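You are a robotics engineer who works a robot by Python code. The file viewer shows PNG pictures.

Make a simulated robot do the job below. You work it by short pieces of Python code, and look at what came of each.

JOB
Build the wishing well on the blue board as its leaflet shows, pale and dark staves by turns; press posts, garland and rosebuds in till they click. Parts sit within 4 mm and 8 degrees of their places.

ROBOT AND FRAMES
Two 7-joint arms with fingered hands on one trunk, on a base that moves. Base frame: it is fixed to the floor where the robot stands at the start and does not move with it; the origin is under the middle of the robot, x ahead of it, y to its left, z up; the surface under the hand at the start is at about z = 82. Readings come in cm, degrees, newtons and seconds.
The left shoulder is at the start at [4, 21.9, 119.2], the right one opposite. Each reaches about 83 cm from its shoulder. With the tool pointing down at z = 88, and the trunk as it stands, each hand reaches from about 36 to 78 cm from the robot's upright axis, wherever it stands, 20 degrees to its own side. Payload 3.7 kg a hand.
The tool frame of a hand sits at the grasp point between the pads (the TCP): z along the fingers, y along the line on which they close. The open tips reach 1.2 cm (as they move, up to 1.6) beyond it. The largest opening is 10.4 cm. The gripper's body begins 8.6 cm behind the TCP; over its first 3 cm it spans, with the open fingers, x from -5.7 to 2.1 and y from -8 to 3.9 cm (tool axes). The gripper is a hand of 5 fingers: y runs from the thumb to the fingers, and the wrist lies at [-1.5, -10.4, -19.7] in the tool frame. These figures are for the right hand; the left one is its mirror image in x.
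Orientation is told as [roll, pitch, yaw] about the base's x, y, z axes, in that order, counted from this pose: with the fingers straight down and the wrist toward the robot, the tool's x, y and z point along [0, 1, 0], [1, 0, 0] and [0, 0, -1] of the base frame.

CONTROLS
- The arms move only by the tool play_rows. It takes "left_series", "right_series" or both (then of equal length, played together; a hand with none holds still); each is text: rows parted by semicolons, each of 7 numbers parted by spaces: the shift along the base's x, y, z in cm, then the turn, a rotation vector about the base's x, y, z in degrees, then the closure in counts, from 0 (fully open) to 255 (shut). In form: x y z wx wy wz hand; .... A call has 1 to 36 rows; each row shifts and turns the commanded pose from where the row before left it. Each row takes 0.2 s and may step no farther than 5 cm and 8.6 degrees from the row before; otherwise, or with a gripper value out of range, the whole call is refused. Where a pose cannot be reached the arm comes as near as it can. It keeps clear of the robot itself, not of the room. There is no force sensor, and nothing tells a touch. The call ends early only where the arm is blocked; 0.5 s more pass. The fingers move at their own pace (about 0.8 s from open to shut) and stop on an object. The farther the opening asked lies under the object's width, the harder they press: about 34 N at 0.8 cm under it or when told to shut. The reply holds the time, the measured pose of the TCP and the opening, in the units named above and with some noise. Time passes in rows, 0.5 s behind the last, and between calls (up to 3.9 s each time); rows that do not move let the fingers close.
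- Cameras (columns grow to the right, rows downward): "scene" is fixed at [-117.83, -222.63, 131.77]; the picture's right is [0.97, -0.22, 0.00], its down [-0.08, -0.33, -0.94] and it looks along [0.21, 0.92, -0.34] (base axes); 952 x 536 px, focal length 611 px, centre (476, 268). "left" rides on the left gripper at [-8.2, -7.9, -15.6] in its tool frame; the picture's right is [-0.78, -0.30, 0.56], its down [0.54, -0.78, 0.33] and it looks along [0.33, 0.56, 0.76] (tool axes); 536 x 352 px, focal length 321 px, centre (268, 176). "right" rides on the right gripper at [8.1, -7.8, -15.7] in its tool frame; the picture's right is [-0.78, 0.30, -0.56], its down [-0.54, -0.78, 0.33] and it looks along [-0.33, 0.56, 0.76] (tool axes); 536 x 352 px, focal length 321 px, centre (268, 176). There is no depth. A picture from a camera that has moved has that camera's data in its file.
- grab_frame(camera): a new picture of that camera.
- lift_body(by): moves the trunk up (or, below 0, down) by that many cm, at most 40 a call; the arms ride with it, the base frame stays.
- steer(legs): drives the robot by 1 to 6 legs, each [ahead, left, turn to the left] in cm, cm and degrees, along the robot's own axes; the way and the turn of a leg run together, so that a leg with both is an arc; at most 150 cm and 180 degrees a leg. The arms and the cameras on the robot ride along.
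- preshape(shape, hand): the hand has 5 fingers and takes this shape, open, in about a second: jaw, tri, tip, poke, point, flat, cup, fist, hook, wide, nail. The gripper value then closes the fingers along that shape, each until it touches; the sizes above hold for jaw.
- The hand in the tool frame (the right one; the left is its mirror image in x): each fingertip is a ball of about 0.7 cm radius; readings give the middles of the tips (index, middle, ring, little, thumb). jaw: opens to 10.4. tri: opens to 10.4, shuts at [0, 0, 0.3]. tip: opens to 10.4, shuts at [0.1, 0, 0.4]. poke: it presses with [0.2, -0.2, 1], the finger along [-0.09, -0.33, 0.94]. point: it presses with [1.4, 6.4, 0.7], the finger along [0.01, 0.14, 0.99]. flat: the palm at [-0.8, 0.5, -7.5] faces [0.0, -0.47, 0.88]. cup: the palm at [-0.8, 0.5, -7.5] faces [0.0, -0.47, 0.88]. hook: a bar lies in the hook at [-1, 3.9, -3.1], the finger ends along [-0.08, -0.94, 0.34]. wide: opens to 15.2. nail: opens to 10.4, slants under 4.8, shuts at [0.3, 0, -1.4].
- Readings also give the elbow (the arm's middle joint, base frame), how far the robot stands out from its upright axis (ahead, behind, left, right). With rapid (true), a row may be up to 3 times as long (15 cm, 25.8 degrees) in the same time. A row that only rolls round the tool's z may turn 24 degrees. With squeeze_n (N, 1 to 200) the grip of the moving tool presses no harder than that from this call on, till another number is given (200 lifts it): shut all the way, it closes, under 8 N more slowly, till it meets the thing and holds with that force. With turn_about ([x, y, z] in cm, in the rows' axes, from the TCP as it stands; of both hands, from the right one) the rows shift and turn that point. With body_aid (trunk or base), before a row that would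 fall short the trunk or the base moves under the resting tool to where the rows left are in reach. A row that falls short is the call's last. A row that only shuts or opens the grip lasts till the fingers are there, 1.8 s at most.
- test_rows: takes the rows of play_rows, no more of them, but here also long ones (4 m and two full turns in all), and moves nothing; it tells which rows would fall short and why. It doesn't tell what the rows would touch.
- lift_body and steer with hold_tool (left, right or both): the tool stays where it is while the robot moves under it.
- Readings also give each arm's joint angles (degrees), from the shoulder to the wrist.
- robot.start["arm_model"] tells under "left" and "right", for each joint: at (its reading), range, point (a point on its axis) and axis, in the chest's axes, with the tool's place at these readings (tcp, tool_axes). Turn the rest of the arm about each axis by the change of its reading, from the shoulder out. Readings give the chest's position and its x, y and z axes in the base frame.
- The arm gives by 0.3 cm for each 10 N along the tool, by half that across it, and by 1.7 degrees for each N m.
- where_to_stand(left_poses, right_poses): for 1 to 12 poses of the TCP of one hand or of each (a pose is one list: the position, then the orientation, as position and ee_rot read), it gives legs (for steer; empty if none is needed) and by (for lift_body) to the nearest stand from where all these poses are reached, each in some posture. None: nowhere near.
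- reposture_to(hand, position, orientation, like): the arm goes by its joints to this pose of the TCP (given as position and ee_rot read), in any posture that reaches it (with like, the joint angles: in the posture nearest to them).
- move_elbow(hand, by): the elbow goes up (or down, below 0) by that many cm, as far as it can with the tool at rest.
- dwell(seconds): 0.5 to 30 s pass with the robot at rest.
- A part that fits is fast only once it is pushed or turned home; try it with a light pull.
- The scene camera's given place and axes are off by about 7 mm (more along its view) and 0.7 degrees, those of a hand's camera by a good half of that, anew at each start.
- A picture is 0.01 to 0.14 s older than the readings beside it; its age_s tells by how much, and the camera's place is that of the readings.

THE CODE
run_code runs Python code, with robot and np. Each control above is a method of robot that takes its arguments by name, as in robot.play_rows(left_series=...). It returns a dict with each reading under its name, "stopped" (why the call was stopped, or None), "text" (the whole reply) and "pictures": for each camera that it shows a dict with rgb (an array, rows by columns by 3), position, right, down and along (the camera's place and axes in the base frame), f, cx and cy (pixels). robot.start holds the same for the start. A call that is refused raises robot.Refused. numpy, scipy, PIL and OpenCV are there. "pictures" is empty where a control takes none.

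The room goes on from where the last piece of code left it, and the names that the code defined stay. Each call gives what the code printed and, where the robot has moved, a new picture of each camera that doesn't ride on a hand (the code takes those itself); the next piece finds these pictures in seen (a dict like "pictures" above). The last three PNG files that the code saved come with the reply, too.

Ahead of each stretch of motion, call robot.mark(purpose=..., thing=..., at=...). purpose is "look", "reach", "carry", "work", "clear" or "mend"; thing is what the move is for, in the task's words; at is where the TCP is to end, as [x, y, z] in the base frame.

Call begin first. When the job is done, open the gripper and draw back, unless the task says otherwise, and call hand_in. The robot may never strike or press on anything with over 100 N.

Request:
begin()

```text
The code runs in /workdir/runs/start0.
t: 0.0
left_position: [53.93, 23.92, 102.84]
left_ee_rot: [0.0, 0.2, 0.0]
left_opening: 10.37
left_shape: jaw
left_fingertips: [[-0.63, 5.9, 0.32], [1.06, 5.85, 0.38], [2.78, 6.0, 0.0], [4.31, 5.71, -1.86], [-0.01, -5.88, 0.2]]
left_joint angles: [44.2, 5.7, 1.9, 107.0, 5.9, -114.3, -0.2]
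left_elbow: [27.22, 25.3, 97.71]
right_position: [43.05, -23.89, 109.03]
right_ee_rot: [0.1, 0.0, 0.0]
right_opening: 10.37
right_shape: jaw
right_fingertips: [[0.61, 5.8, 0.25], [-1.13, 5.87, 0.37], [-2.83, 5.92, 0.03], [-4.24, 5.7, -1.92], [0.06, -5.89, 0.25]]
right_joint angles: [64.1, 54.9, -36.3, 128.7, 62.8, -105.6, 53.7]
right_elbow: [21.64, -47.11, 112.03]
trunk travel left (down, up): [-42.9, 4.3]
robot x, y, heading: [0.2, 0.01, 0.2]
stands out: [61.5, 32.3, 30.1, 55.0]
chest position: [0.23, -0.11, 119.11]
chest axes: [[1.0, 0.0, -0.0023], [0.0, 1.0, 0.0007], [0.0023, -0.0007, 1.0]]
at 0 s; pictures: scene
```

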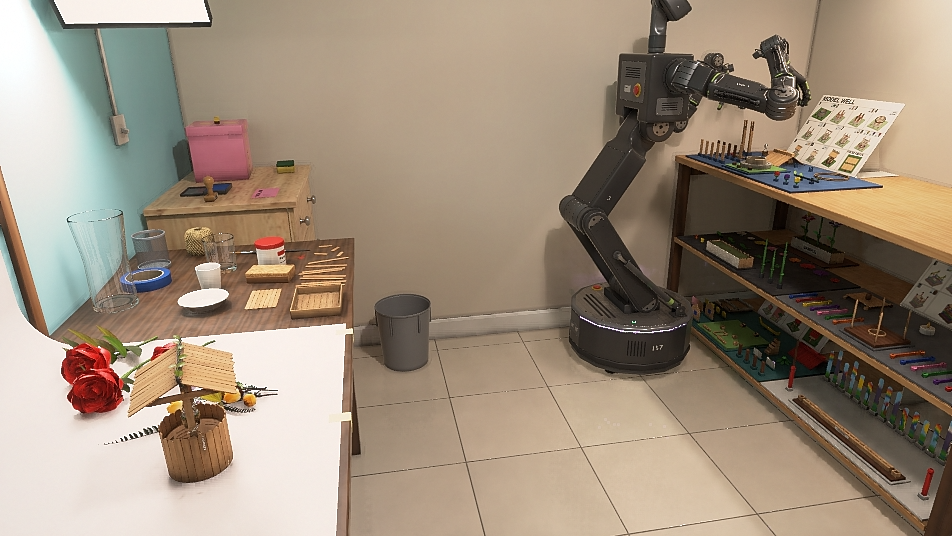

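```python
from PIL import Image
import numpy as np, json
print(robot.start.keys())
print(robot.start['arm_model'])
def save(p,name,s=1,box=None):
    im=Image.fromarray(p['rgb'] if isinstance(p,dict) else p)
    if box: im=im.crop(box)
    if s!=1: im=im.resize((int(im.width*s),int(im.height*s)),Image.LANCZOS)
    im.save(name)
r=robot.grab_frame(camera='left'); print(r['text']); L0=r['pictures']['left']
r=robot.grab_frame(camera='right'); R0=r['pictures']['right']
S0=robot.start['pictures']['scene']
save(L0,'l.png',2);save(R0,'r.png',2);save(S0,'s.png',5,(660,80,920,210))
for p in (L0,R0,S0): print({k:v for k,v in p.items() if k!='rgb'})
```

```text
dict_keys(['stopped', 'text', 't', 'left_position', 'left_ee_rot', 'left_opening', 'left_shape', 'left_fingertips', 'left_joint angles', 'left_elbow', 'right_position', 'right_ee_rot', 'right_opening', 'right_shape', 'right_fingertips', 'right_joint angles', 'right_elbow', 'trunk travel left (down, up)', 'robot x, y, heading', 'stands out', 'chest position', 'chest axes', 'pictures', 'arm_model'])
{'left': {'at': [44.19, 5.71, 1.93, 107.03, 5.95, -114.28, -0.18], 'range': [[-66.0, 170.0], [-23.0, 147.0], [-147.0, 147.0], [2.0, 144.0], [-164.0, 164.0], [-115.0, 115.0], [-172.0, 172.0]], 'point': [[3.73, 15.15, 0.06], [3.73, 22.0, 0.05], [10.34, 22.94, -6.72], [27.2, 25.21, -21.13], [33.43, 25.45, -13.85], [42.94, 25.52, 3.64], [46.27, 25.52, -0.75]], 'axis': [[0.0, -1.0, 0.0007], [0.7155, 0.0005, 0.6986], [-0.6952, -0.099, 0.712], [0.0936, -0.9945, -0.0468], [-0.4779, -0.0036, -0.8784], [0.0026, -1.0, 0.0027], [-0.6042, 0.0006, 0.7968]], 'slides': [False, False, False, False, False, False, False], 'tcp': [53.45, 24.01, -16.06], 'tool_axes': [[0.0, 1.0, -0.0008], [1.0, 0.0, 0.003], [0.003, -0.0008, -1.0]]}, 'right': {'at': [64.09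, 54.93, -36.25, 128.66, 62.81, -105.61, 53.75], 'range': [[-66.0, 170.0], [-23.0, 147.0], [-147.0, 147.0], [2.0, 144.0], [-164.0, 164.0], [-115.0, 115.0], [-172.0, 172.0]], 'point': [[3.73, -14.97, 0.08], [3.73, -21.83, 0.08], [8.65, -29.62, -2.29], [21.71, -47.11, -6.79], [26.23, -40.69, -1.31], [32.02, -25.22, 9.81], [35.35, -25.22, 5.43]], 'axis': [[0.0, -1.0, 0.0007], [-0.4348, -0.0007, -0.9005], [0.5174, -0.8186, -0.2492], [-0.3372, -0.4628, 0.8198], [0.291, 0.777, 0.5582], [0.6423, -0.5911, 0.488], [0.6047, -0.0005, -0.7965]], 'slides': [False, False, False, False, False, False, False], 'tcp': [42.54, -23.73, -9.88], 'tool_axes': [[0.0, 1.0, -0.0006], [1.0, 0.0, 0.0036], [0.0036, -0.0006, -1.0]]}}
taken
{'position': array([ 46.12,  15.72, 118.4 ]), 'right': array([-0.2956, -0.7762, -0.557 ]), 'down': array([-0.7771,  0.5344, -0.3323]), 'along': array([ 0.5556,  0.3346, -0.7612]), 'f': 321.2, 'cx': 268.0, 'cy': 176.0, 'age_s': 0.127}
{'position': array([ 35.24, -15.77, 124.64]), 'right': array([ 0.2981, -0.7754,  0.5567]), 'down': array([-0.7763, -0.5362, -0.3313]), 'along': array([ 0.5554, -0.3334, -0.7619]), 'f': 321.2, 'cx': 268.0, 'cy': 176.0, 'age_s': 0.129}
{'position': array([-117.83, -222.63,  131.77]), 'right': array([ 0.975 , -0.2222,  0.    ]), 'down': array([-0.0755, -0.3314, -0.9405]), 'along': array([ 0.209 ,  0.917 , -0.3399]), 'f': 610.8, 'cx': 476.0, 'cy': 268.0, 'age_s': 0.124}
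at 0 s; pictures: l.png, r.png, s.png
```

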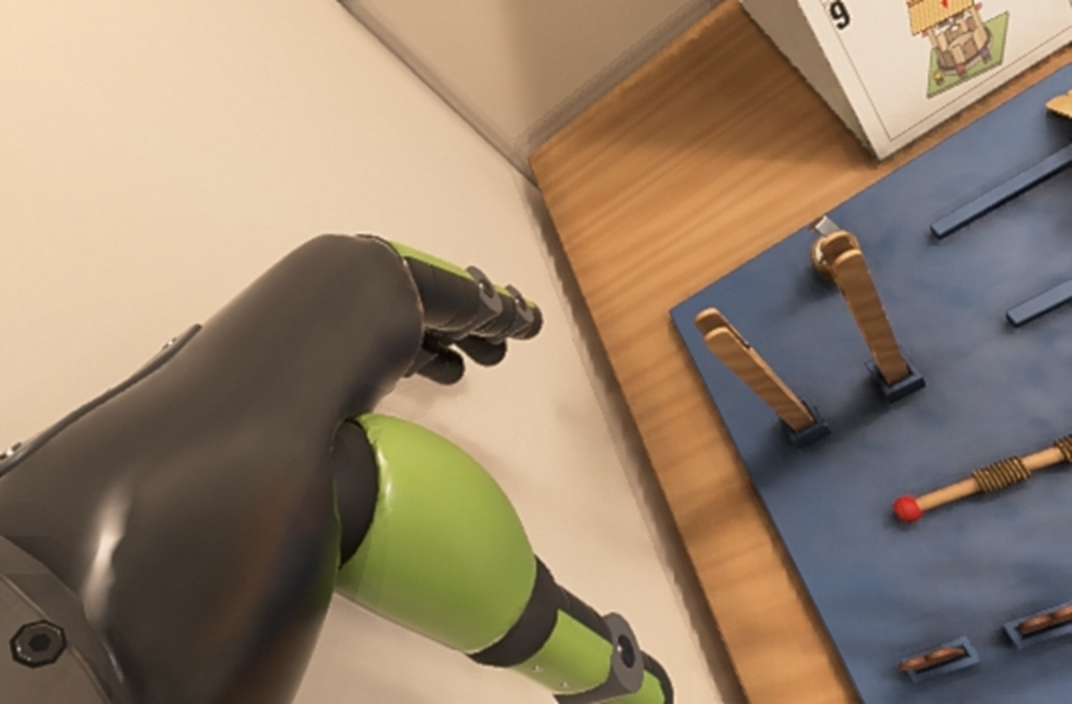

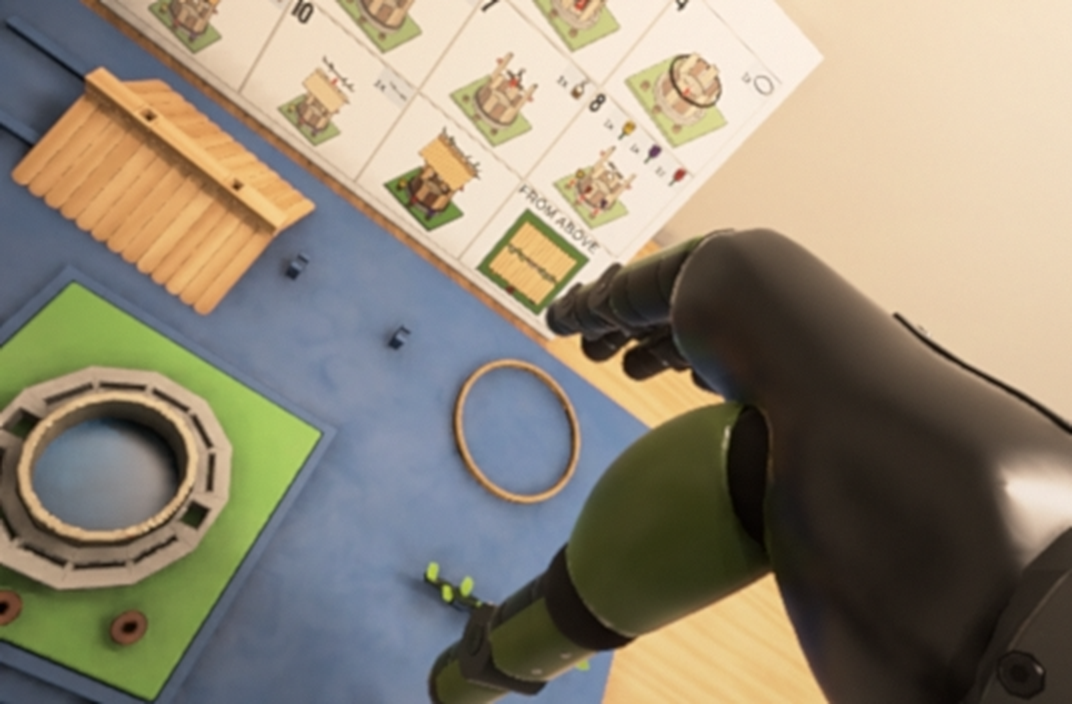

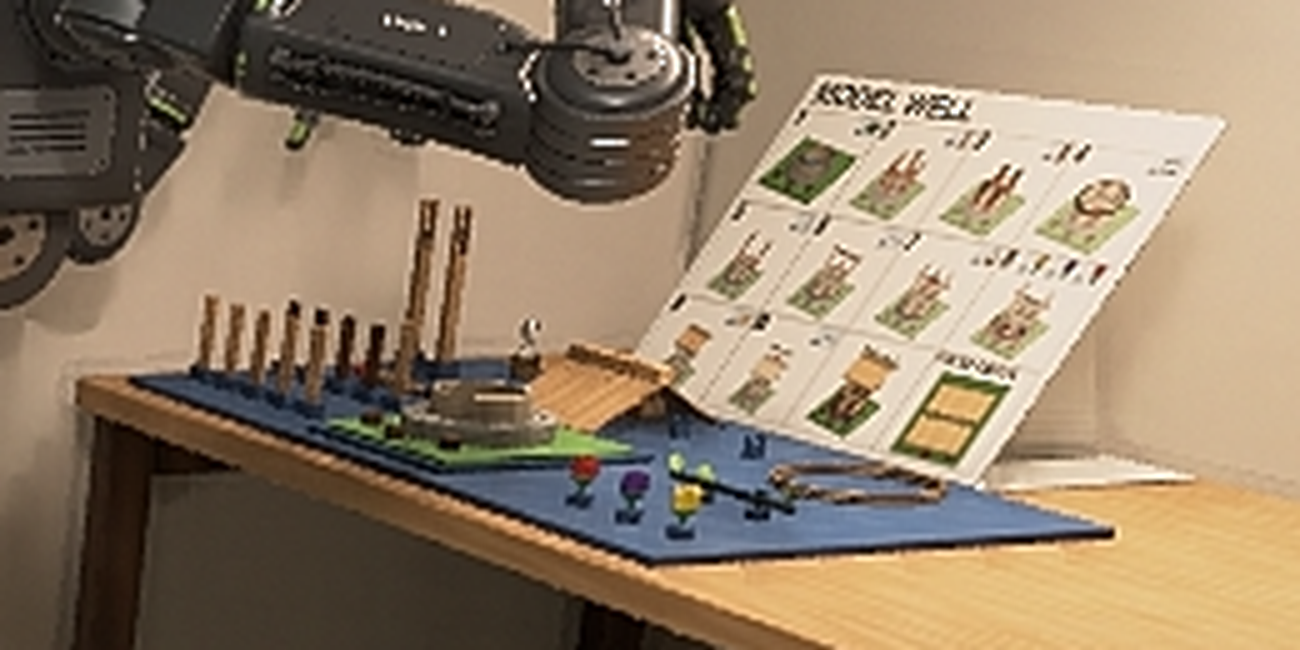

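```python
import cv2
from scipy.spatial.transform import Rotation as Rot
def ray(p,u,v):
    d=np.array(p['along'])+ (u-p['cx'])/p['f']*np.array(p['right'])+(v-p['cy'])/p['f']*np.array(p['down'])
    return np.array(p['position'],float), d/np.linalg.norm(d)
def onz(p,u,v,z):
    o,d=ray(p,u,v); return o+d*(z-o[2])/d[2]
def proj(p,X):
    X=np.asarray(X,float)-np.array(p['position'])
    z=X@np.array(p['along'])
    return np.stack([p['cx']+p['f']*(X@np.array(p['right']))/z,p['cy']+p['f']*(X@np.array(p['down']))/z],-1)
def tri(obs):
    A=np.zeros((3,3));b=np.zeros(3)
    for p,u,v in obs:
        o,d=ray(p,u,v);M=np.eye(3)-np.outer(d,d);A+=M;b+=M@o
    X=np.linalg.solve(A,b)
    return X,[np.round(proj(p,X)-[u,v],1) for p,u,v in obs]
def topdown(p,z,xr=(30,85),yr=(-40,45),s=12):
    # image: up=+x, left=+y
    H=int((xr[1]-xr[0])*s);W=int((yr[1]-yr[0])*s)
    jj,ii=np.meshgrid(np.arange(W),np.arange(H))
    X=np.stack([xr[1]-(ii+.5)/s,yr[1]-(jj+.5)/s,np.full(ii.shape,z)],-1)
    uv=proj(p,X).astype(np.float32)-0.5
    return cv2.remap(p['rgb'],uv[...,0],uv[...,1],cv2.INTER_CUBIC)
def grid(im,xr,yr,s,step=5):
    im=im.copy()
    for x in np.arange(np.ceil(xr[0]/step)*step,xr[1],step):
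        i=int((xr[1]-x)*s); cv2.line(im,(0,i),(12,i),(255,255,0),1);cv2.putText(im,'%g'%x,(14,i+4),0,0.4,(255,255,0),1)
    for y in np.arange(np.ceil(yr[0]/step)*step,yr[1],step):
        j=int((yr[1]-y)*s); cv2.line(im,(j,0),(j,12),(255,255,0),1);cv2.putText(im,'%g'%y,(j-8,24),0,0.4,(255,255,0),1)
    for x in np.arange(np.ceil(xr[0]/step)*step,xr[1],step):
        for y in np.arange(np.ceil(yr[0]/step)*step,yr[1],step):
            cv2.circle(im,(int((yr[1]-y)*s),int((xr[1]-x)*s)),1,(255,255,0),-1)
    return im
a=topdown(L0,82.5);b=topdown(R0,82.5)
save(grid(a,(30,85),(-40,45),12),'l.png');save(grid(b,(30,85),(-40,45),12),'r.png')
print(tri([(R0,410,29),(S0,660+1225/5,80+120/5)]))
print(tri([(R0,275,168),(S0,660+980/5,80+482/5)]))
print(tri([(R0,258,215),(S0,660+858/5,80+484/5)]))
print(onz(L0,439,80,82))
for uv in [(130,380),(650,560),(1113,532)]:
    print(onz(S0,660+uv[0]/5,80+uv[1]/5,82.5))
```

```text
(array([ 82.47371874, -35.4518285 , 110.45422994]), [array([ 16. , -10.7]), array([-3.7,  6. ])])
(array([ 67.79120297, -34.80166078,  85.67695766]), [array([ 9.4, -4.8]), array([-4.8,  2.9])])
(array([ 57.79537053, -34.36560121,  86.24777904]), [array([ 8.5, -4.3]), array([-4.,  2.])])
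[70.06547767  6.66751312 82.        ]
[46.37770472 42.59643448 82.5       ]
[ 41.25269656 -36.05036163  82.5       ]
[ 81.80582102 -35.58920979  82.5       ]
at 0 s; pictures: l.png, r.png
```

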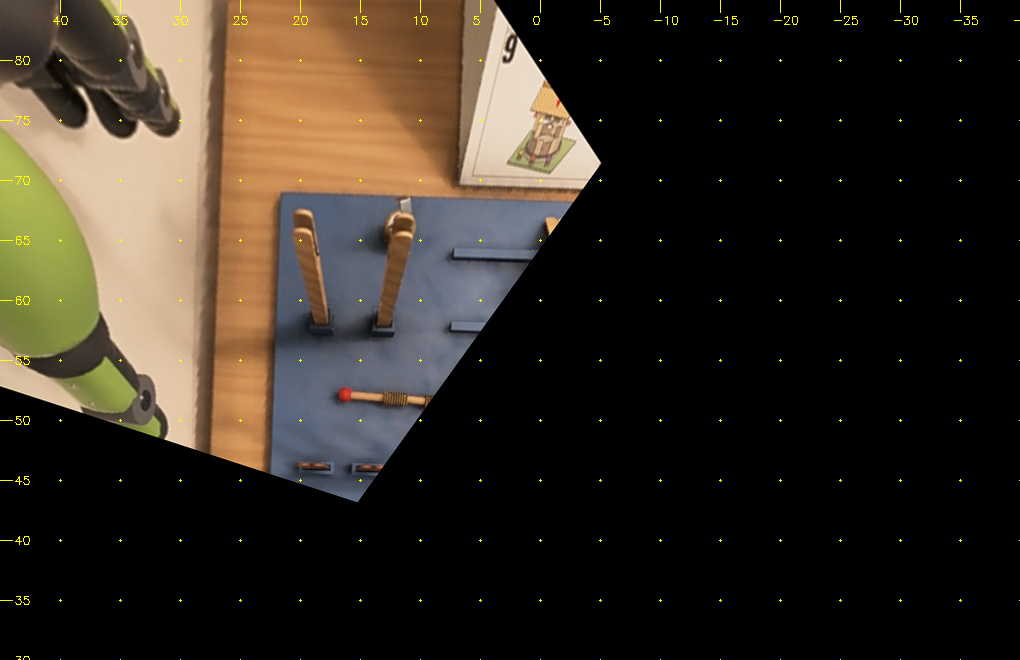

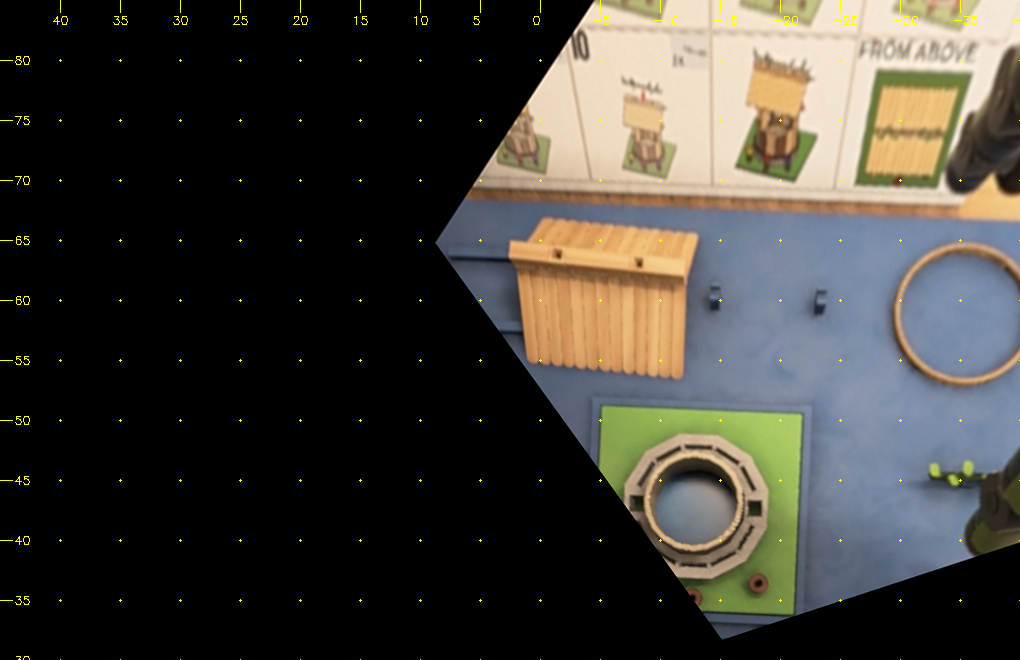

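```python
for uv in [(360,348),(440,339),(560,324),(660,385),(630,373)]:
    print(uv,onz(S0,*uv,0))
for uv in [(677,155),(820,140),(952,190),(952,253)]:
    print(uv,onz(S0,*uv,82))
save(S0,'s.png',4,(560,0,952,260))
save(R0,'r.png',4,(100,0,420,180))
```

```text
(360, 348) [-113.86214498   37.95873429    0.        ]
(440, 339) [-75.95508083  38.89328136   0.        ]
(560, 324) [-13.87909731  42.08582988   0.        ]
(660, 385) [  5.88165969 -23.32777036   0.        ]
(630, 373) [ -1.75201631 -11.40817918   0.        ]
(677, 155) [45.31088884 48.91954251 82.        ]
(820, 140) [151.89560907  77.5445358   82.        ]
(952, 190) [103.72997005 -44.61513577  82.        ]
(952, 253) [  34.66405085 -104.49395208   82.        ]
at 0 s; pictures: s.png, r.png
```

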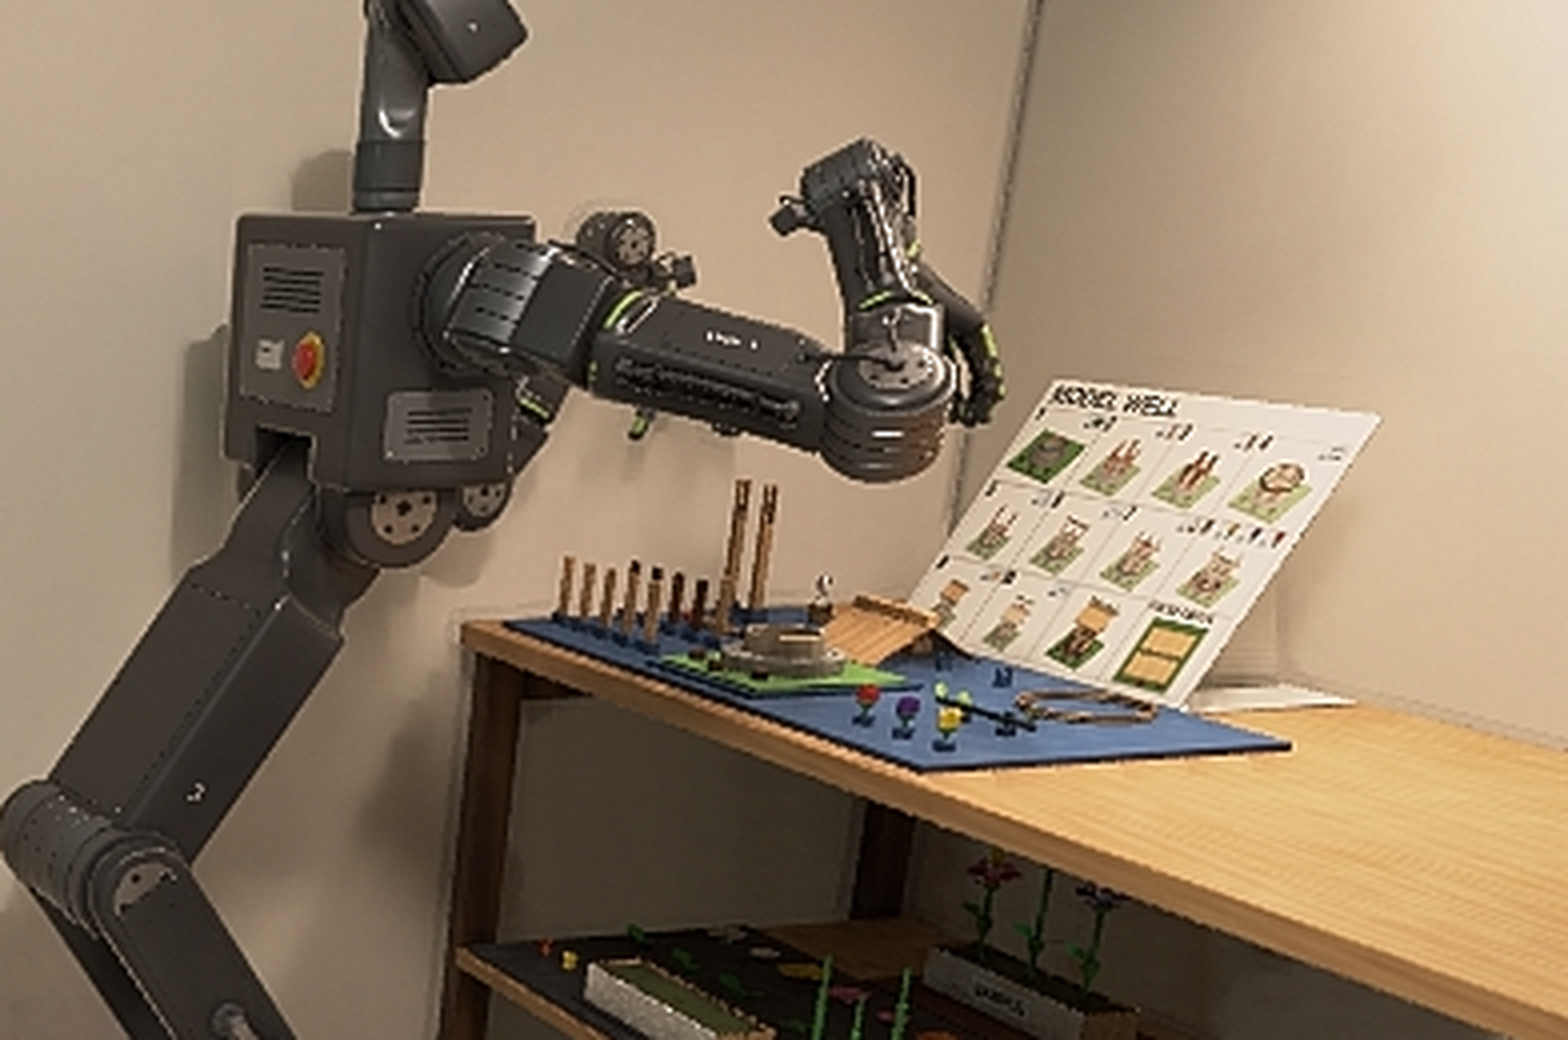

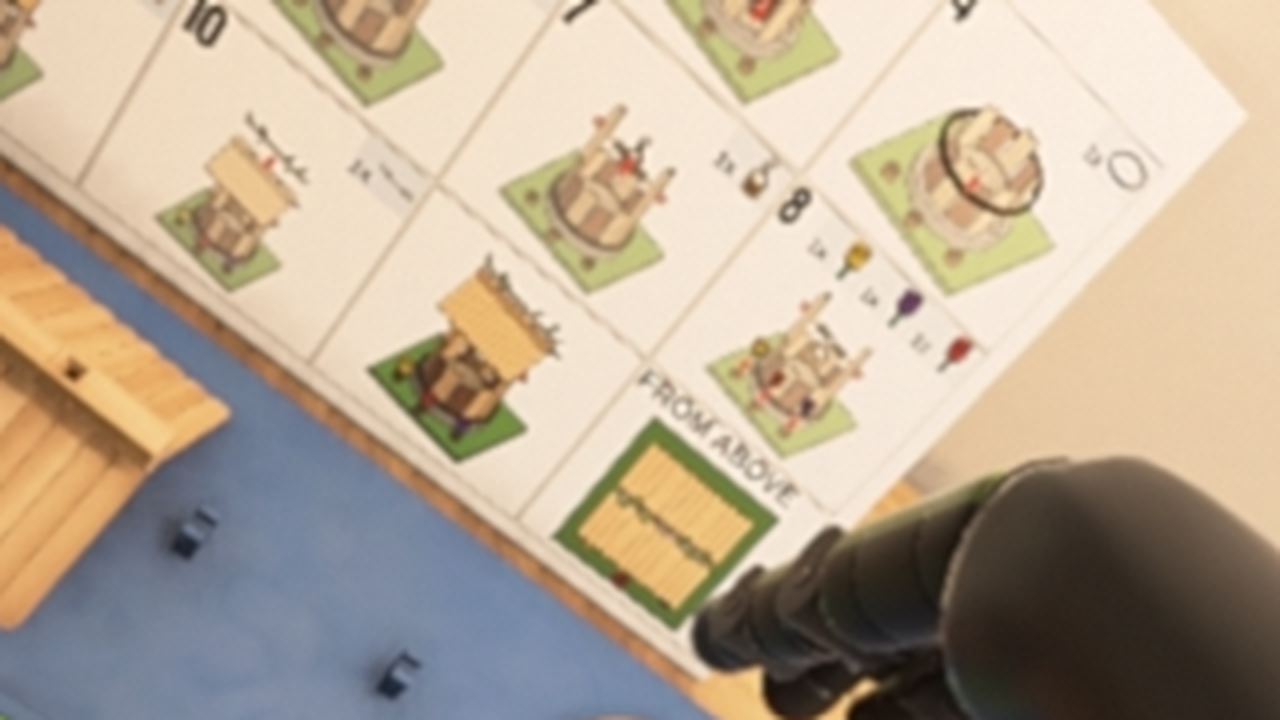

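```python
from scipy.optimize import least_squares
AM=robot.start['arm_model']
R_NEU=np.array([[0,1,0],[1,0,0],[0,0,-1]],float).T  # columns: tool x,y,z
def Rtool(rpy): return Rot.from_euler('xyz',rpy,degrees=True).as_matrix()@R_NEU
def rpy_of(R): return Rot.from_matrix(R@R_NEU.T).as_euler('xyz',degrees=True)
def fk(h,q):
    m=AM[h];R=np.eye(3);t=np.zeros(3);pts=[]
    for i in range(7):
        a=np.array(m['axis'][i]);a/=np.linalg.norm(a);p=np.array(m['point'][i])
        pts.append(R@p+t)
        Ri=Rot.from_rotvec(a*np.radians(q[i]-m['at'][i])).as_matrix()
        t=R@(p-Ri@p)+t;R=R@Ri
    return R@np.array(m['tcp'])+t,R@np.array(m['tool_axes']).T,np.array(pts)
def ik_analytic(h,P,R,chest,n=72):
    # returns list of (elbow, j4, j6) over swivel
    sg=1 if h=='left' else -1
    sh=np.array(chest)+[3.73,21.92*sg,0.06]
    W=np.array(P)+R@np.array([1.5*sg,-10.4,-19.7])
    ax=R@np.array([0,0.6045,0.7966])
    l1=np.linalg.norm(np.array(AM['left']['point'][3])-AM['left']['point'][1]);l2=np.linalg.norm(np.array(AM['left']['point'][5])-AM['left']['point'][3])
    d=np.linalg.norm(W-sh);u=(W-sh)/d
    if d>l1+l2: return []
    a=(l1**2-l2**2+d*d)/(2*d);rr=np.sqrt(l1**2-a*a)
    dn=np.array([0,0,-1.]);dn-=u*(dn@u);dn/=np.linalg.norm(dn);out=np.cross(u,dn)
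    if out[1]*sg<0: out=-out
    res=[]
    for s in np.arange(0,91,15):
        E=sh+a*u+rr*(dn*np.cos(np.radians(s))+out*np.sin(np.radians(s)))
        f=(W-E)/l2
        res.append((s,np.round(E,0),round(np.degrees(np.arccos(f@ax)))))
    return d,res
print(fk('left',AM['left']['at'])[0])
for chest in ([-8,-18,123],[-14,-18,123]):
  print(chest)
  for h,P,rpy in [('left',[36,19,92],[0,0,0]),('left',[36,3,97],[0,0,0]),('left',[40,-9,97],[0,0,-60]),('left',[40,-17,97],[0,0,60]),('left',[58,18,100],[0,0,0]),('left',[66,12,88],[0,0,0]),('left',[43,-13,108],[0,0,0]),('right',[36,-13,88],[0,0,0]),('right',[43,-13,108],[0,0,0]),('right',[59,-36,84],[0,0,0])]:
    o=ik_analytic(h,P,Rtool(rpy),chest)
    print(h,P,rpy,o and round(o[0]),o and [(s,int(E[1]),int(E[2]),j) for s,E,j in o[1]])
```

```text
[ 53.45  24.01 -16.06]
[-8, -18, 123]
left [36, 19, 92] [0, 0, 0] 36 [(np.int64(0), 9, 93, 95), (np.int64(15), 15, 94, 90), (np.int64(30), 21, 96, 84), (np.int64(45), 26, 100, 77), (np.int64(60), 30, 105, 68), (np.int64(75), 33, 111, 59), (np.int64(90), 35, 117, 49)]
left [36, 3, 97] [0, 0, 0] 31 [(np.int64(0), 4, 94, 105), (np.int64(15), 11, 94, 103), (np.int64(30), 17, 97, 100), (np.int64(45), 23, 101, 94), (np.int64(60), 27, 106, 87), (np.int64(75), 30, 113, 79), (np.int64(90), 31, 119, 70)]
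left [40, -9, 97] [0, 0, -60] 41 [(np.int64(0), 2, 97, 106), (np.int64(15), 8, 98, 99), (np.int64(30), 14, 100, 90), (np.int64(45), 18, 104, 80), (np.int64(60), 22, 108, 70), (np.int64(75), 24, 114, 59), (np.int64(90), 25, 120, 47)]
left [40, -17, 97] [0, 0, 60] 48 [(np.int64(0), -10, 101, 120), (np.int64(15), -6, 102, 125), (np.int64(30), -3, 104, 128), (np.int64(45), 0, 106, 128), (np.int64(60), 2, 110, 125), (np.int64(75), 3, 115, 119), (np.int64(90), 3, 120, 111)]
left [58, 18, 100] [0, 0, 0] 54 [(np.int64(0), 12, 107, 79), (np.int64(15), 15, 108, 77), (np.int64(30), 19, 109, 74), (np.int64(45), 21, 111, 69), (np.int64(60), 24, 114, 64), (np.int64(75), 25, 118, 58), (np.int64(90), 26, 121, 51)]
left [66, 12, 88] [0, 0, 0] [] []
left [43, -13, 108] [0, 0, 0] 40 [(np.int64(0), -6, 103, 112), (np.int64(15), 0, 104, 114), (np.int64(30), 5, 106, 113), (np.int64(45), 10, 109, 108), (np.int64(60), 13, 114, 102), (np.int64(75), 16, 120, 94), (np.int64(90), 17, 126, 84)]
right [36, -13, 88] [0, 0, 0] 42 [(np.int64(0), -31, 94, 88), (np.int64(15), -36, 95, 91), (np.int64(30), -39, 97, 93), (np.int64(45), -42, 100, 92), (np.int64(60), -43, 104, 90), (np.int64(75), -44, 109, 86), (np.int64(90), -43, 115, 80)]
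right [43, -13, 108] [0, 0, 0] 45 [(np.int64(0), -25, 105, 107), (np.int64(15), -30, 106, 110), (np.int64(30), -34, 108, 110), (np.int64(45), -37, 111, 107), (np.int64(60), -40, 115, 102), (np.int64(75), -42, 120, 95), (np.int64(90), -43, 126, 87)]
right [59, -36, 84] [0, 0, 0] 56 [(np.int64(0), -39, 102, 57), (np.int64(15), -42, 102, 56), (np.int64(30), -45, 103, 55), (np.int64(45), -47, 105, 53), (np.int64(60), -49, 107, 49), (np.int64(75), -50, 110, 45), (np.int64(90), -50, 113, 41)]
[-14, -18, 123]
left [36, 19, 92] [0, 0, 0] 41 [(np.int64(0), 10, 95, 90), (np.int64(15), 16, 96, 86), (np.int64(30), 21, 98, 80), (np.int64(45), 26, 102, 74), (np.int64(60), 29, 106, 66), (np.int64(75), 32, 111, 57), (np.int64(90), 33, 117, 48)]
left [36, 3, 97] [0, 0, 0] 36 [(np.int64(0), 4, 95, 99), (np.int64(15), 11, 96, 98), (np.int64(30), 16, 99, 95), (np.int64(45), 22, 102, 89), (np.int64(60), 25, 107, 83), (np.int64(75), 28, 113, 75), (np.int64(90), 29, 120, 66)]
left [40, -9, 97] [0, 0, -60] 47 [(np.int64(0), 2, 100, 100), (np.int64(15), 7, 101, 94), (np.int64(30), 12, 103, 86), (np.int64(45), 16, 106, 78), (np.int64(60), 19, 110, 68), (np.int64(75), 21, 115, 58), (np.int64(90), 22, 120, 48)]
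left [40, -17, 97] [0, 0, 60] 53 [(np.int64(0), -10, 105, 111), (np.int64(15), -7, 105, 116), (np.int64(30), -4, 107, 118), (np.int64(45), -2, 109, 118), (np.int64(60), 0, 112, 115), (np.int64(75), 1, 116, 111), (np.int64(90), 1, 120, 105)]
left [58, 18, 100] [0, 0, 0] 60 [(np.int64(0), 12, 116, 62), (np.int64(15), 13, 116, 61), (np.int64(30), 15, 116, 60), (np.int64(45), 16, 117, 58), (np.int64(60), 17, 118, 55), (np.int64(75), 17, 120, 53), (np.int64(90), 18, 121, 50)]
left [66, 12, 88] [0, 0, 0] [] []
left [43, -13, 108] [0, 0, 0] 46 [(np.int64(0), -5, 105, 104), (np.int64(15), 0, 106, 104), (np.int64(30), 5, 108, 103), (np.int64(45), 9, 111, 99), (np.int64(60), 12, 115, 94), (np.int64(75), 14, 120, 86), (np.int64(90), 15, 126, 78)]
right [36, -13, 88] [0, 0, 0] 47 [(np.int64(0), -30, 96, 82), (np.int64(15), -34, 97, 85), (np.int64(30), -38, 99, 86), (np.int64(45), -40, 102, 85), (np.int64(60), -42, 106, 82), (np.int64(75), -43, 110, 78), (np.int64(90), -42, 115, 72)]
right [43, -13, 108] [0, 0, 0] 50 [(np.int64(0), -26, 108, 98), (np.int64(15), -30, 109, 100), (np.int64(30), -33, 110, 100), (np.int64(45), -37, 113, 97), (np.int64(60), -39, 117, 93), (np.int64(75), -41, 121, 87), (np.int64(90), -42, 126, 80)]
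right [59, -36, 84] [0, 0, 0] [] []
at 0 s; pictures: none, as the robot has not moved
```

```python
PICS={'L0':L0,'R0':R0}
ST={}
def upd(r):
    for k,v in r.items():
        if k not in('pictures','text'): ST[k]=v
    return r
upd(robot.start)
def show(r):
    print('t',r.get('t'),'stopped',r.get('stopped'))
    for h in('left','right'):
        if h+'_position' in r: print(h,r[h+'_position'],r[h+'_ee_rot'],'open',r[h+'_opening'],'q',r[h+'_joint angles'],'elb',r[h+'_elbow'])
def snap(cam,name=None):
    r=robot.grab_frame(camera=cam);p=r['pictures'][cam]
    p['cam']=cam
    if name: PICS[name]=p
    return p
robot.mark(purpose='reach',thing='stand in front of the well base',at=[46.9,5.9,102.8])
r=upd(robot.steer(legs=[[-7,-18,0]]));print(r['text'])
L1=snap('left','L1');R1=snap('right','R1')
save(L1,'l.png',2);save(R1,'r.png',2)
print(robot.grab_frame(camera='left').keys())
```

```text
t: 2.2
left_position: [46.66, 6.36, 102.93]
left_ee_rot: [0.1, 0.2, 0.1]
left_opening: 10.37
left_shape: jaw
left_fingertips: [[-0.63, 5.9, 0.32], [1.06, 5.85, 0.38], [2.78, 6.0, 0.0], [4.31, 5.71, -1.86], [-0.01, -5.88, 0.2]]
left_joint angles: [44.3, 5.7, 1.9, 107.0, 5.9, -114.3, -0.2]
left_elbow: [20.32, 7.3, 97.74]
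right_position: [36.11, -41.57, 108.9]
right_ee_rot: [0.1, 0.0, 0.1]
right_opening: 10.37
right_shape: jaw
right_fingertips: [[0.61, 5.8, 0.25], [-1.13, 5.87, 0.37], [-2.83, 5.92, 0.03], [-4.24, 5.7, -1.92], [0.06, -5.89, 0.25]]
right_joint angles: [64.0, 54.9, -36.2, 128.6, 62.8, -105.5, 53.7]
right_elbow: [14.94, -64.71, 112.43]
trunk travel left (down, up): [-42.9, 4.3]
robot x, y, heading: [-7.27, -17.79, 0.0]
stands out: [61.5, 32.3, 30.1, 55.0]
chest position: [-6.89, -17.78, 119.1]
chest axes: [[1.0, 0.0025, -0.002], [-0.0025, 1.0, 0.0012], [0.002, -0.0012, 1.0]]
dict_keys(['stopped', 'text', 'taken', 'pictures'])
at 2 s; pictures: scene, l.png, r.png
```

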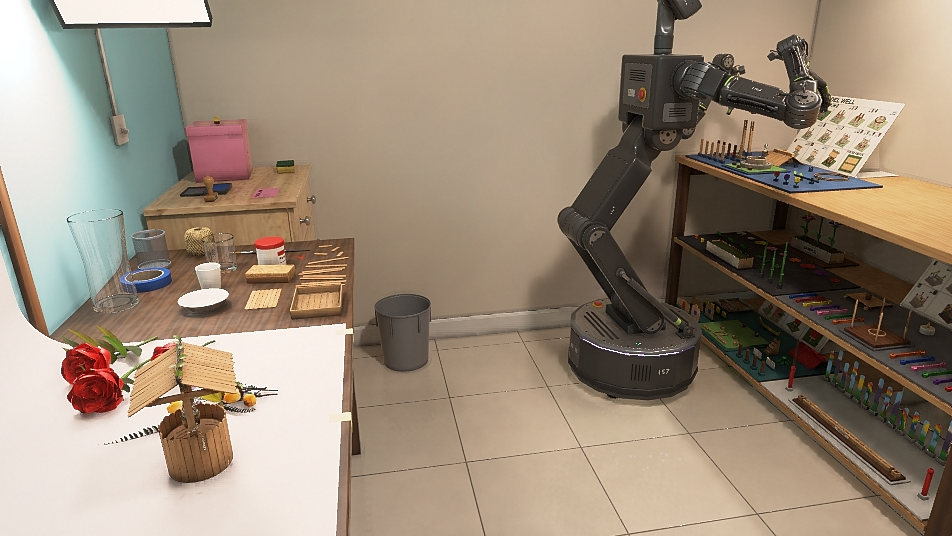

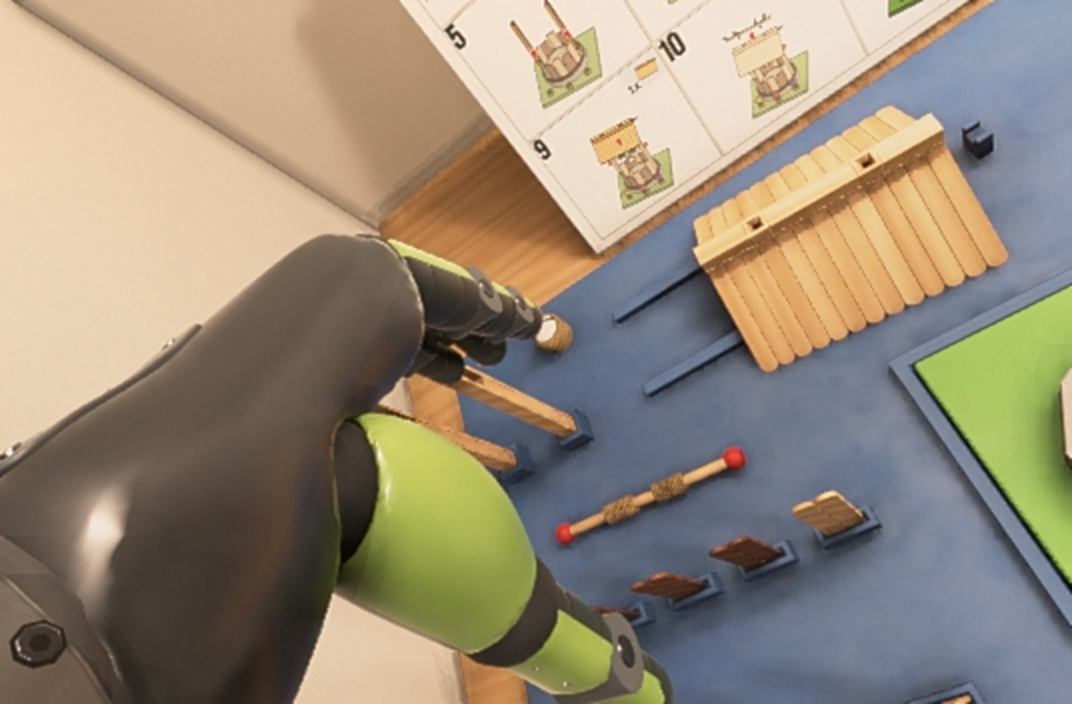

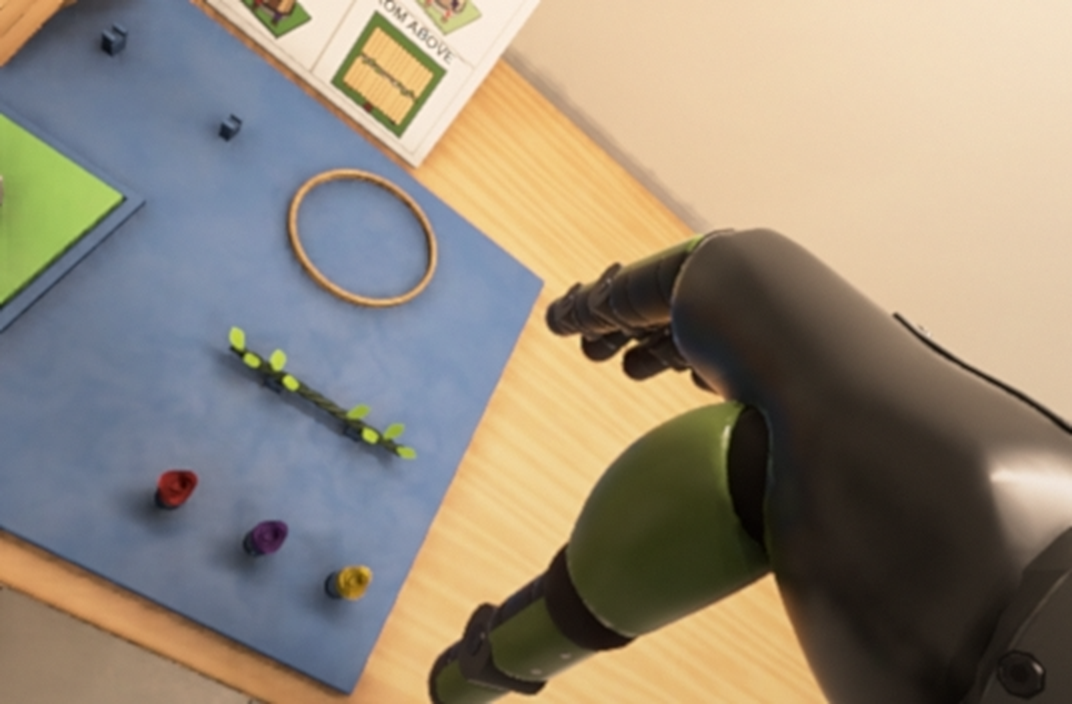

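```python
ps=[robot.grab_frame(camera='left')['pictures']['left'] for i in range(5)]
for p in ps: print(p['position'],p['along'],p['right'])
print(np.std(np.array([p['rgb'] for p in ps]).astype(float),0).mean())
print('9',tri([(L0,840/2,14/2),(L1,543/2,150/2)]))
print('BL',tri([(L0,879/2,159/2),(L1,599/2,253/2)]))
print('board corner rail',tri([(L0,936/2,233/2),(L1,617/2,319/2)]))
print('knob',tri([(L0,907/2,509/2),(L1,564/2,533/2)]))
print('10',tri([(R0,302/2,12/2),(L1,672/2,46/2)]))
print('green corner',tri([(R0,321/2,433/2),(R1,124/2,198/2)]))
print('green corner2',tri([(R0,74/2,281/2),(L1,914/2,364/2)]))
print('roof hole',tri([(R0,150/2,116/2),(L1,755/2,222/2)]))
print('roof hole',tri([(R0,237/2,184/2),(L1,867/2,159/2)]))
print('F',tri([(R0,533/2,209/2),(R1,377/2,11/2)]))
```

```text
[ 39.03  -1.91 118.35] [ 0.5537  0.3366 -0.7616] [-0.2962 -0.7751 -0.558 ]
[ 39.03  -1.91 118.35] [ 0.5537  0.3366 -0.7616] [-0.2962 -0.7751 -0.558 ]
[ 39.03  -1.91 118.35] [ 0.5537  0.3366 -0.7616] [-0.2962 -0.7751 -0.558 ]
[ 39.03  -1.91 118.35] [ 0.5537  0.3366 -0.7616] [-0.2962 -0.7751 -0.558 ]
[ 39.03  -1.91 118.35] [ 0.5537  0.3366 -0.7616] [-0.2962 -0.7751 -0.558 ]
10.594908489079119
9 (array([74.0822275 ,  5.07466983, 89.3146799 ]), [array([0.5, 1.8]), array([-0.5, -1.3])])
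BL (array([70.08646366,  6.59273582, 81.71039336]), [array([0.4, 1.4]), array([-0.3, -1.1])])
board corner rail (array([63.57221   ,  7.32173372, 82.64824041]), [array([0.4, 1.4]), array([-0.3, -1.1])])
knob (array([51.97570303, 16.2535514 , 83.11933426]), [array([0.2, 0.6]), array([-0. , -0.5])])
10 (array([74.00027188, -5.24775203, 88.99212687]), [array([ 0.1, -0.1]), array([0.1, 0.1])])
green corner (array([ 49.96762632, -21.59526982,  83.77057502]), [array([-0.3,  0.2]), array([ 0.3, -0.2])])
green corner2 (array([50.73162667, -5.40602837, 83.50756511]), [array([-0.7,  0.7]), array([-0.5, -0.9])])
roof hole (array([60.49587172, -3.16588902, 87.31754549]), [array([-0.3,  0.5]), array([-0.3, -0.5])])
roof hole (array([59.65929589, -9.13980603, 87.64750989]), [array([-0.4,  0.7]), array([-0.5, -0.8])])
F (array([ 71.41798406, -26.23499145,  89.98055132]), [array([-1. ,  0.9]), array([ 1., -1.])])
at 2 s; pictures: none, as the robot has not moved
```

```python
from scipy.spatial.transform import Slerp
print([round(p['rgb'].mean(),1) for p in ps],[p['age_s'] for p in ps])
CMD={h:[np.array(ST[h+'_position'],float),Rtool(ST[h+'_ee_rot']),0] for h in('left','right')}
def meas(h): return np.array(ST[h+'_position'],float),Rtool(ST[h+'_ee_rot'])
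def asR(R): 
    R=np.asarray(R,float); return R if R.shape==(3,3) else Rtool(R)
def plan(h,wps,v=4.0,w=7.5,blend=2.0,start=None,nmin=1):
    """wps: list of (P,R or None,grip or None[,v]); returns list of poses, one per row"""
    P0,R0_,g0=start or CMD[h]
    Ps=[np.array(P0,float)];Rs=[R0_];Gs=[g0];T=[0]
    for wp in wps:
        P=Ps[-1] if wp[0] is None else np.array(wp[0],float)
        R=Rs[-1] if wp[1] is None else asR(wp[1]);g=Gs[-1] if wp[2] is None else wp[2]
        vv=wp[3] if len(wp)>3 else v
        ang=np.degrees(Rot.from_matrix(R@Rs[-1].T).magnitude())
        T.append(T[-1]+max(np.linalg.norm(P-Ps[-1])/vv,ang/w,0.3));Ps.append(P);Rs.append(R);Gs.append(g)
    T=np.array(T);Ps=np.array(Ps);sl=Slerp(T,Rot.from_matrix(np.array(Rs)))
    b=blend/2.0  # box smoothing, in rows
    n=max(int(np.ceil(T[-1]+b)),nmin);out=[]
    for k in range(1,n+1):
        tk=k*(T[-1]+b)/n
        ts=np.clip(np.linspace(tk-b,tk,9),0,T[-1])
        P=np.stack([np.interp(ts,T,Ps[:,i]) for i in range(3)],1).mean(0)
        out.append([P,sl(ts).mean().as_matrix(),int(round(np.interp(min(tk,T[-1]),T,Gs)))])
    return out
def rows_of(h,poses,start=None):
    P0,R0_,_=start or CMD[h];rows=[]
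    for P,R,g in poses:
        d=np.round(P-P0,3);rv=np.round(Rot.from_matrix(R@R0_.T).as_rotvec(degrees=True),3)
        rows.append(' '.join('%.3f'%x for x in list(d)+list(rv))+' %d'%g);P0,R0_=P,R
    return '; '.join(rows)
def play(left=None,right=None,test=False,quiet=False,**kw):
    n=max(len(left or []),len(right or []))
    ser={}
    for h,p in(('left',left),('right',right)):
        if p: ser[h]=list(p)+[p[-1]]*(n-len(p))
    if test:
        r=robot.test_rows(**{h+'_series':rows_of(h,p[:36]) for h,p in ser.items()});print(r['text']);return r
    for i in range(0,n,36):
        r=upd(robot.play_rows(**{h+'_series':rows_of(h,p[i:i+36]) for h,p in ser.items()},**kw))
        for h,p in ser.items(): CMD[h]=list(p[i:i+36][-1])
        if r['stopped']: print('STOPPED',r['text']);break
    if not quiet:
        print('t',r['t'],'rows',n)
        for h in ser:
            P,R=meas(h)
            print(h,P,ST[h+'_ee_rot'],'err',np.round(P-CMD[h][0],2),np.round(Rot.from_matrix(R@CMD[h][1].T).as_rotvec(degrees=True),1),'open',ST[h+'_opening'],'q',ST[h+'_joint angles'],'elb',ST[h+'_elbow'])
    return r
def snap(cam,name=None,n=4):
    ps=[robot.grab_frame(camera=cam)['pictures'][cam] for i in range(n)]
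    p=dict(ps[-1]);p['rgb']=np.clip(np.mean([q['rgb'] for q in ps],0)+.5,0,255).astype(np.uint8);p['cam']=cam
    if cam!='scene':
        p['tcp']=meas(cam);p['cmd']=list(CMD[cam]);p['tips']=np.array(ST[cam+'_fingertips']);p['q']=ST[cam+'_joint angles']
    if name: PICS[name]=p
    return p
pl=plan('left',[([65,-2,106],[0,-35,0],0)])
play(left=pl,test=True)
```

```text
[np.float64(136.2), np.float64(124.6), np.float64(153.3), np.float64(124.6), np.float64(137.6)] [0.111, 0.111, 0.111, 0.111, 0.111]
every row is in reach
left fingertips at the last pose, as now bent (base frame): [[69.9, -2.5, 109.1], [70.0, -0.8, 109.0], [69.9, 0.9, 109.4], [68.6, 2.4, 110.8], [60.3, -2.0, 102.4]]
at 2 s; pictures: scene
```

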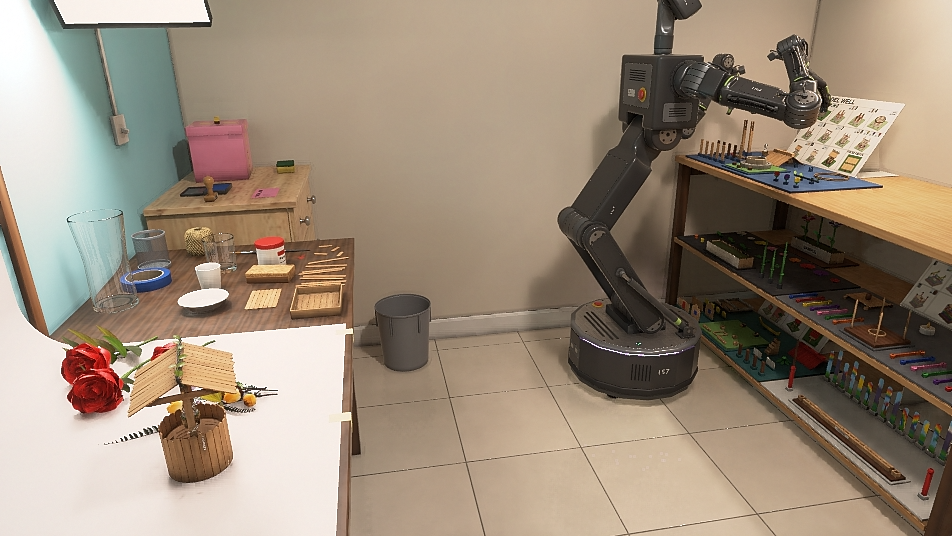

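```python
CAM={}
for h,p in(('left',L1),('right',R1)):
    P,R=meas(h)
    CAM[h]=(R.T@(p['position']-P),R.T@np.array([p['right'],p['down'],p['along']]).T);print(CAM[h])
def cam_at(h,P,R):
    R=asR(R);t,M=CAM[h];A=R@M
    return dict(position=np.array(P)+R@t,right=A[:,0],down=A[:,1],along=A[:,2],f=321.2,cx=268.,cy=176.)
pan=np.array([[x,y,z] for x,z in((81,102),(76.8,94.5),(72.3,86)) for y in(1.5,-9,-19.5,-30)])
for P,rp in(([65,-2,106],[0,-35,0]),([65,-1,106],[0,-40,0]),([66,-1,106],[0,-40,5]),([66,0,106],[0,-42,0])):
    c=cam_at('left',P,rp);print(P,rp,c['position'].round(1));print(proj(c,pan).round().reshape(3,8))
```

```text
(array([ -8.22979175,  -7.69820152, -15.4076092 ]), array([[-0.77555637,  0.53537694,  0.33430673],
       [-0.29560276, -0.77611121,  0.55694174],
       [ 0.5576825 ,  0.33304607,  0.76024517]]))
(array([  8.35111206,  -7.78548444, -15.75544856]), array([[-0.77605397, -0.53582466, -0.33240038],
       [ 0.2985443 , -0.77663536,  0.55482302],
       [-0.55545532,  0.33146531,  0.76262101]]))
[65, -2, 106] [0, -35, 0] [ 49.9 -10.2 114.2]
[[277. 187. 360. 131. 463.  62. 596. -26.]
 [319. 256. 410. 206. 526. 143. 676.  60.]
 [370. 340. 472. 297. 603. 243. 776. 171.]]
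[65, -1, 106] [0, -40, 0] [ 49.2  -9.2 112.9]
[[292. 193. 377. 137. 484.  68. 621. -20.]
 [333. 264. 429. 214. 552. 149. 713.  65.]
 [386. 356. 497. 313. 641. 257. 835. 181.]]
[66, -1, 106] [0, -40, 5] [ 51.  -10.6 112.9]
[[301. 190. 393. 135. 516.  61. 690. -44.]
 [341. 265. 446. 218. 590. 154. 799.  59.]
 [393. 361. 515. 327. 687. 278. 948. 204.]]
[66, 0, 106] [0, -42, 0] [ 50.   -8.2 112.3]
[[301. 196. 391. 139. 505.  67. 653. -27.]
 [344. 272. 448. 219. 581. 151. 758.  61.]
 [401. 370. 522. 326. 683. 267. 904. 187.]]
at 2 s; pictures: none, as the robot has not moved
```

```python
CAM={'left':(np.array([-8.2,-7.85,-15.6]),CAM['left'][1]),'right':(np.array([8.15,-7.8,-15.7]),CAM['right'][1])}
P=[66,-6,106];rp=[0,-38,-12]
c=cam_at('left',P,rp);print(P,rp,c['position'].round(1));print(proj(c,pan).round().reshape(3,8))
pl=plan('left',[(P,rp,0)])
robot.mark(purpose='look',thing='leaflet',at=P)
play(left=pl)
L2=snap('left','L2',n=8);save(L2,'l.png',2.5)
```

```text
[66, -6, 106] [0, -38, -12] [ 48.8 -10.7 113.5]
[[230. 237. 306. 179. 389. 116. 480.  47.]
 [275. 306. 358. 248. 449. 183. 549. 113.]
 [332. 393. 424. 335. 526. 270. 638. 199.]]
t 4.5 rows 7
left [ 66.08  -5.95 105.76] [-0.1, -38.1, -11.8] err [ 0.08  0.05 -0.24] [-0.1 -0.1  0.1] open 10.38 q [51.5, 11.8, -25.2, 78.8, 14.0, -48.0, 15.7] elb [22.33, 9.86, 100.77]
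at 5 s; pictures: scene, l.png
```

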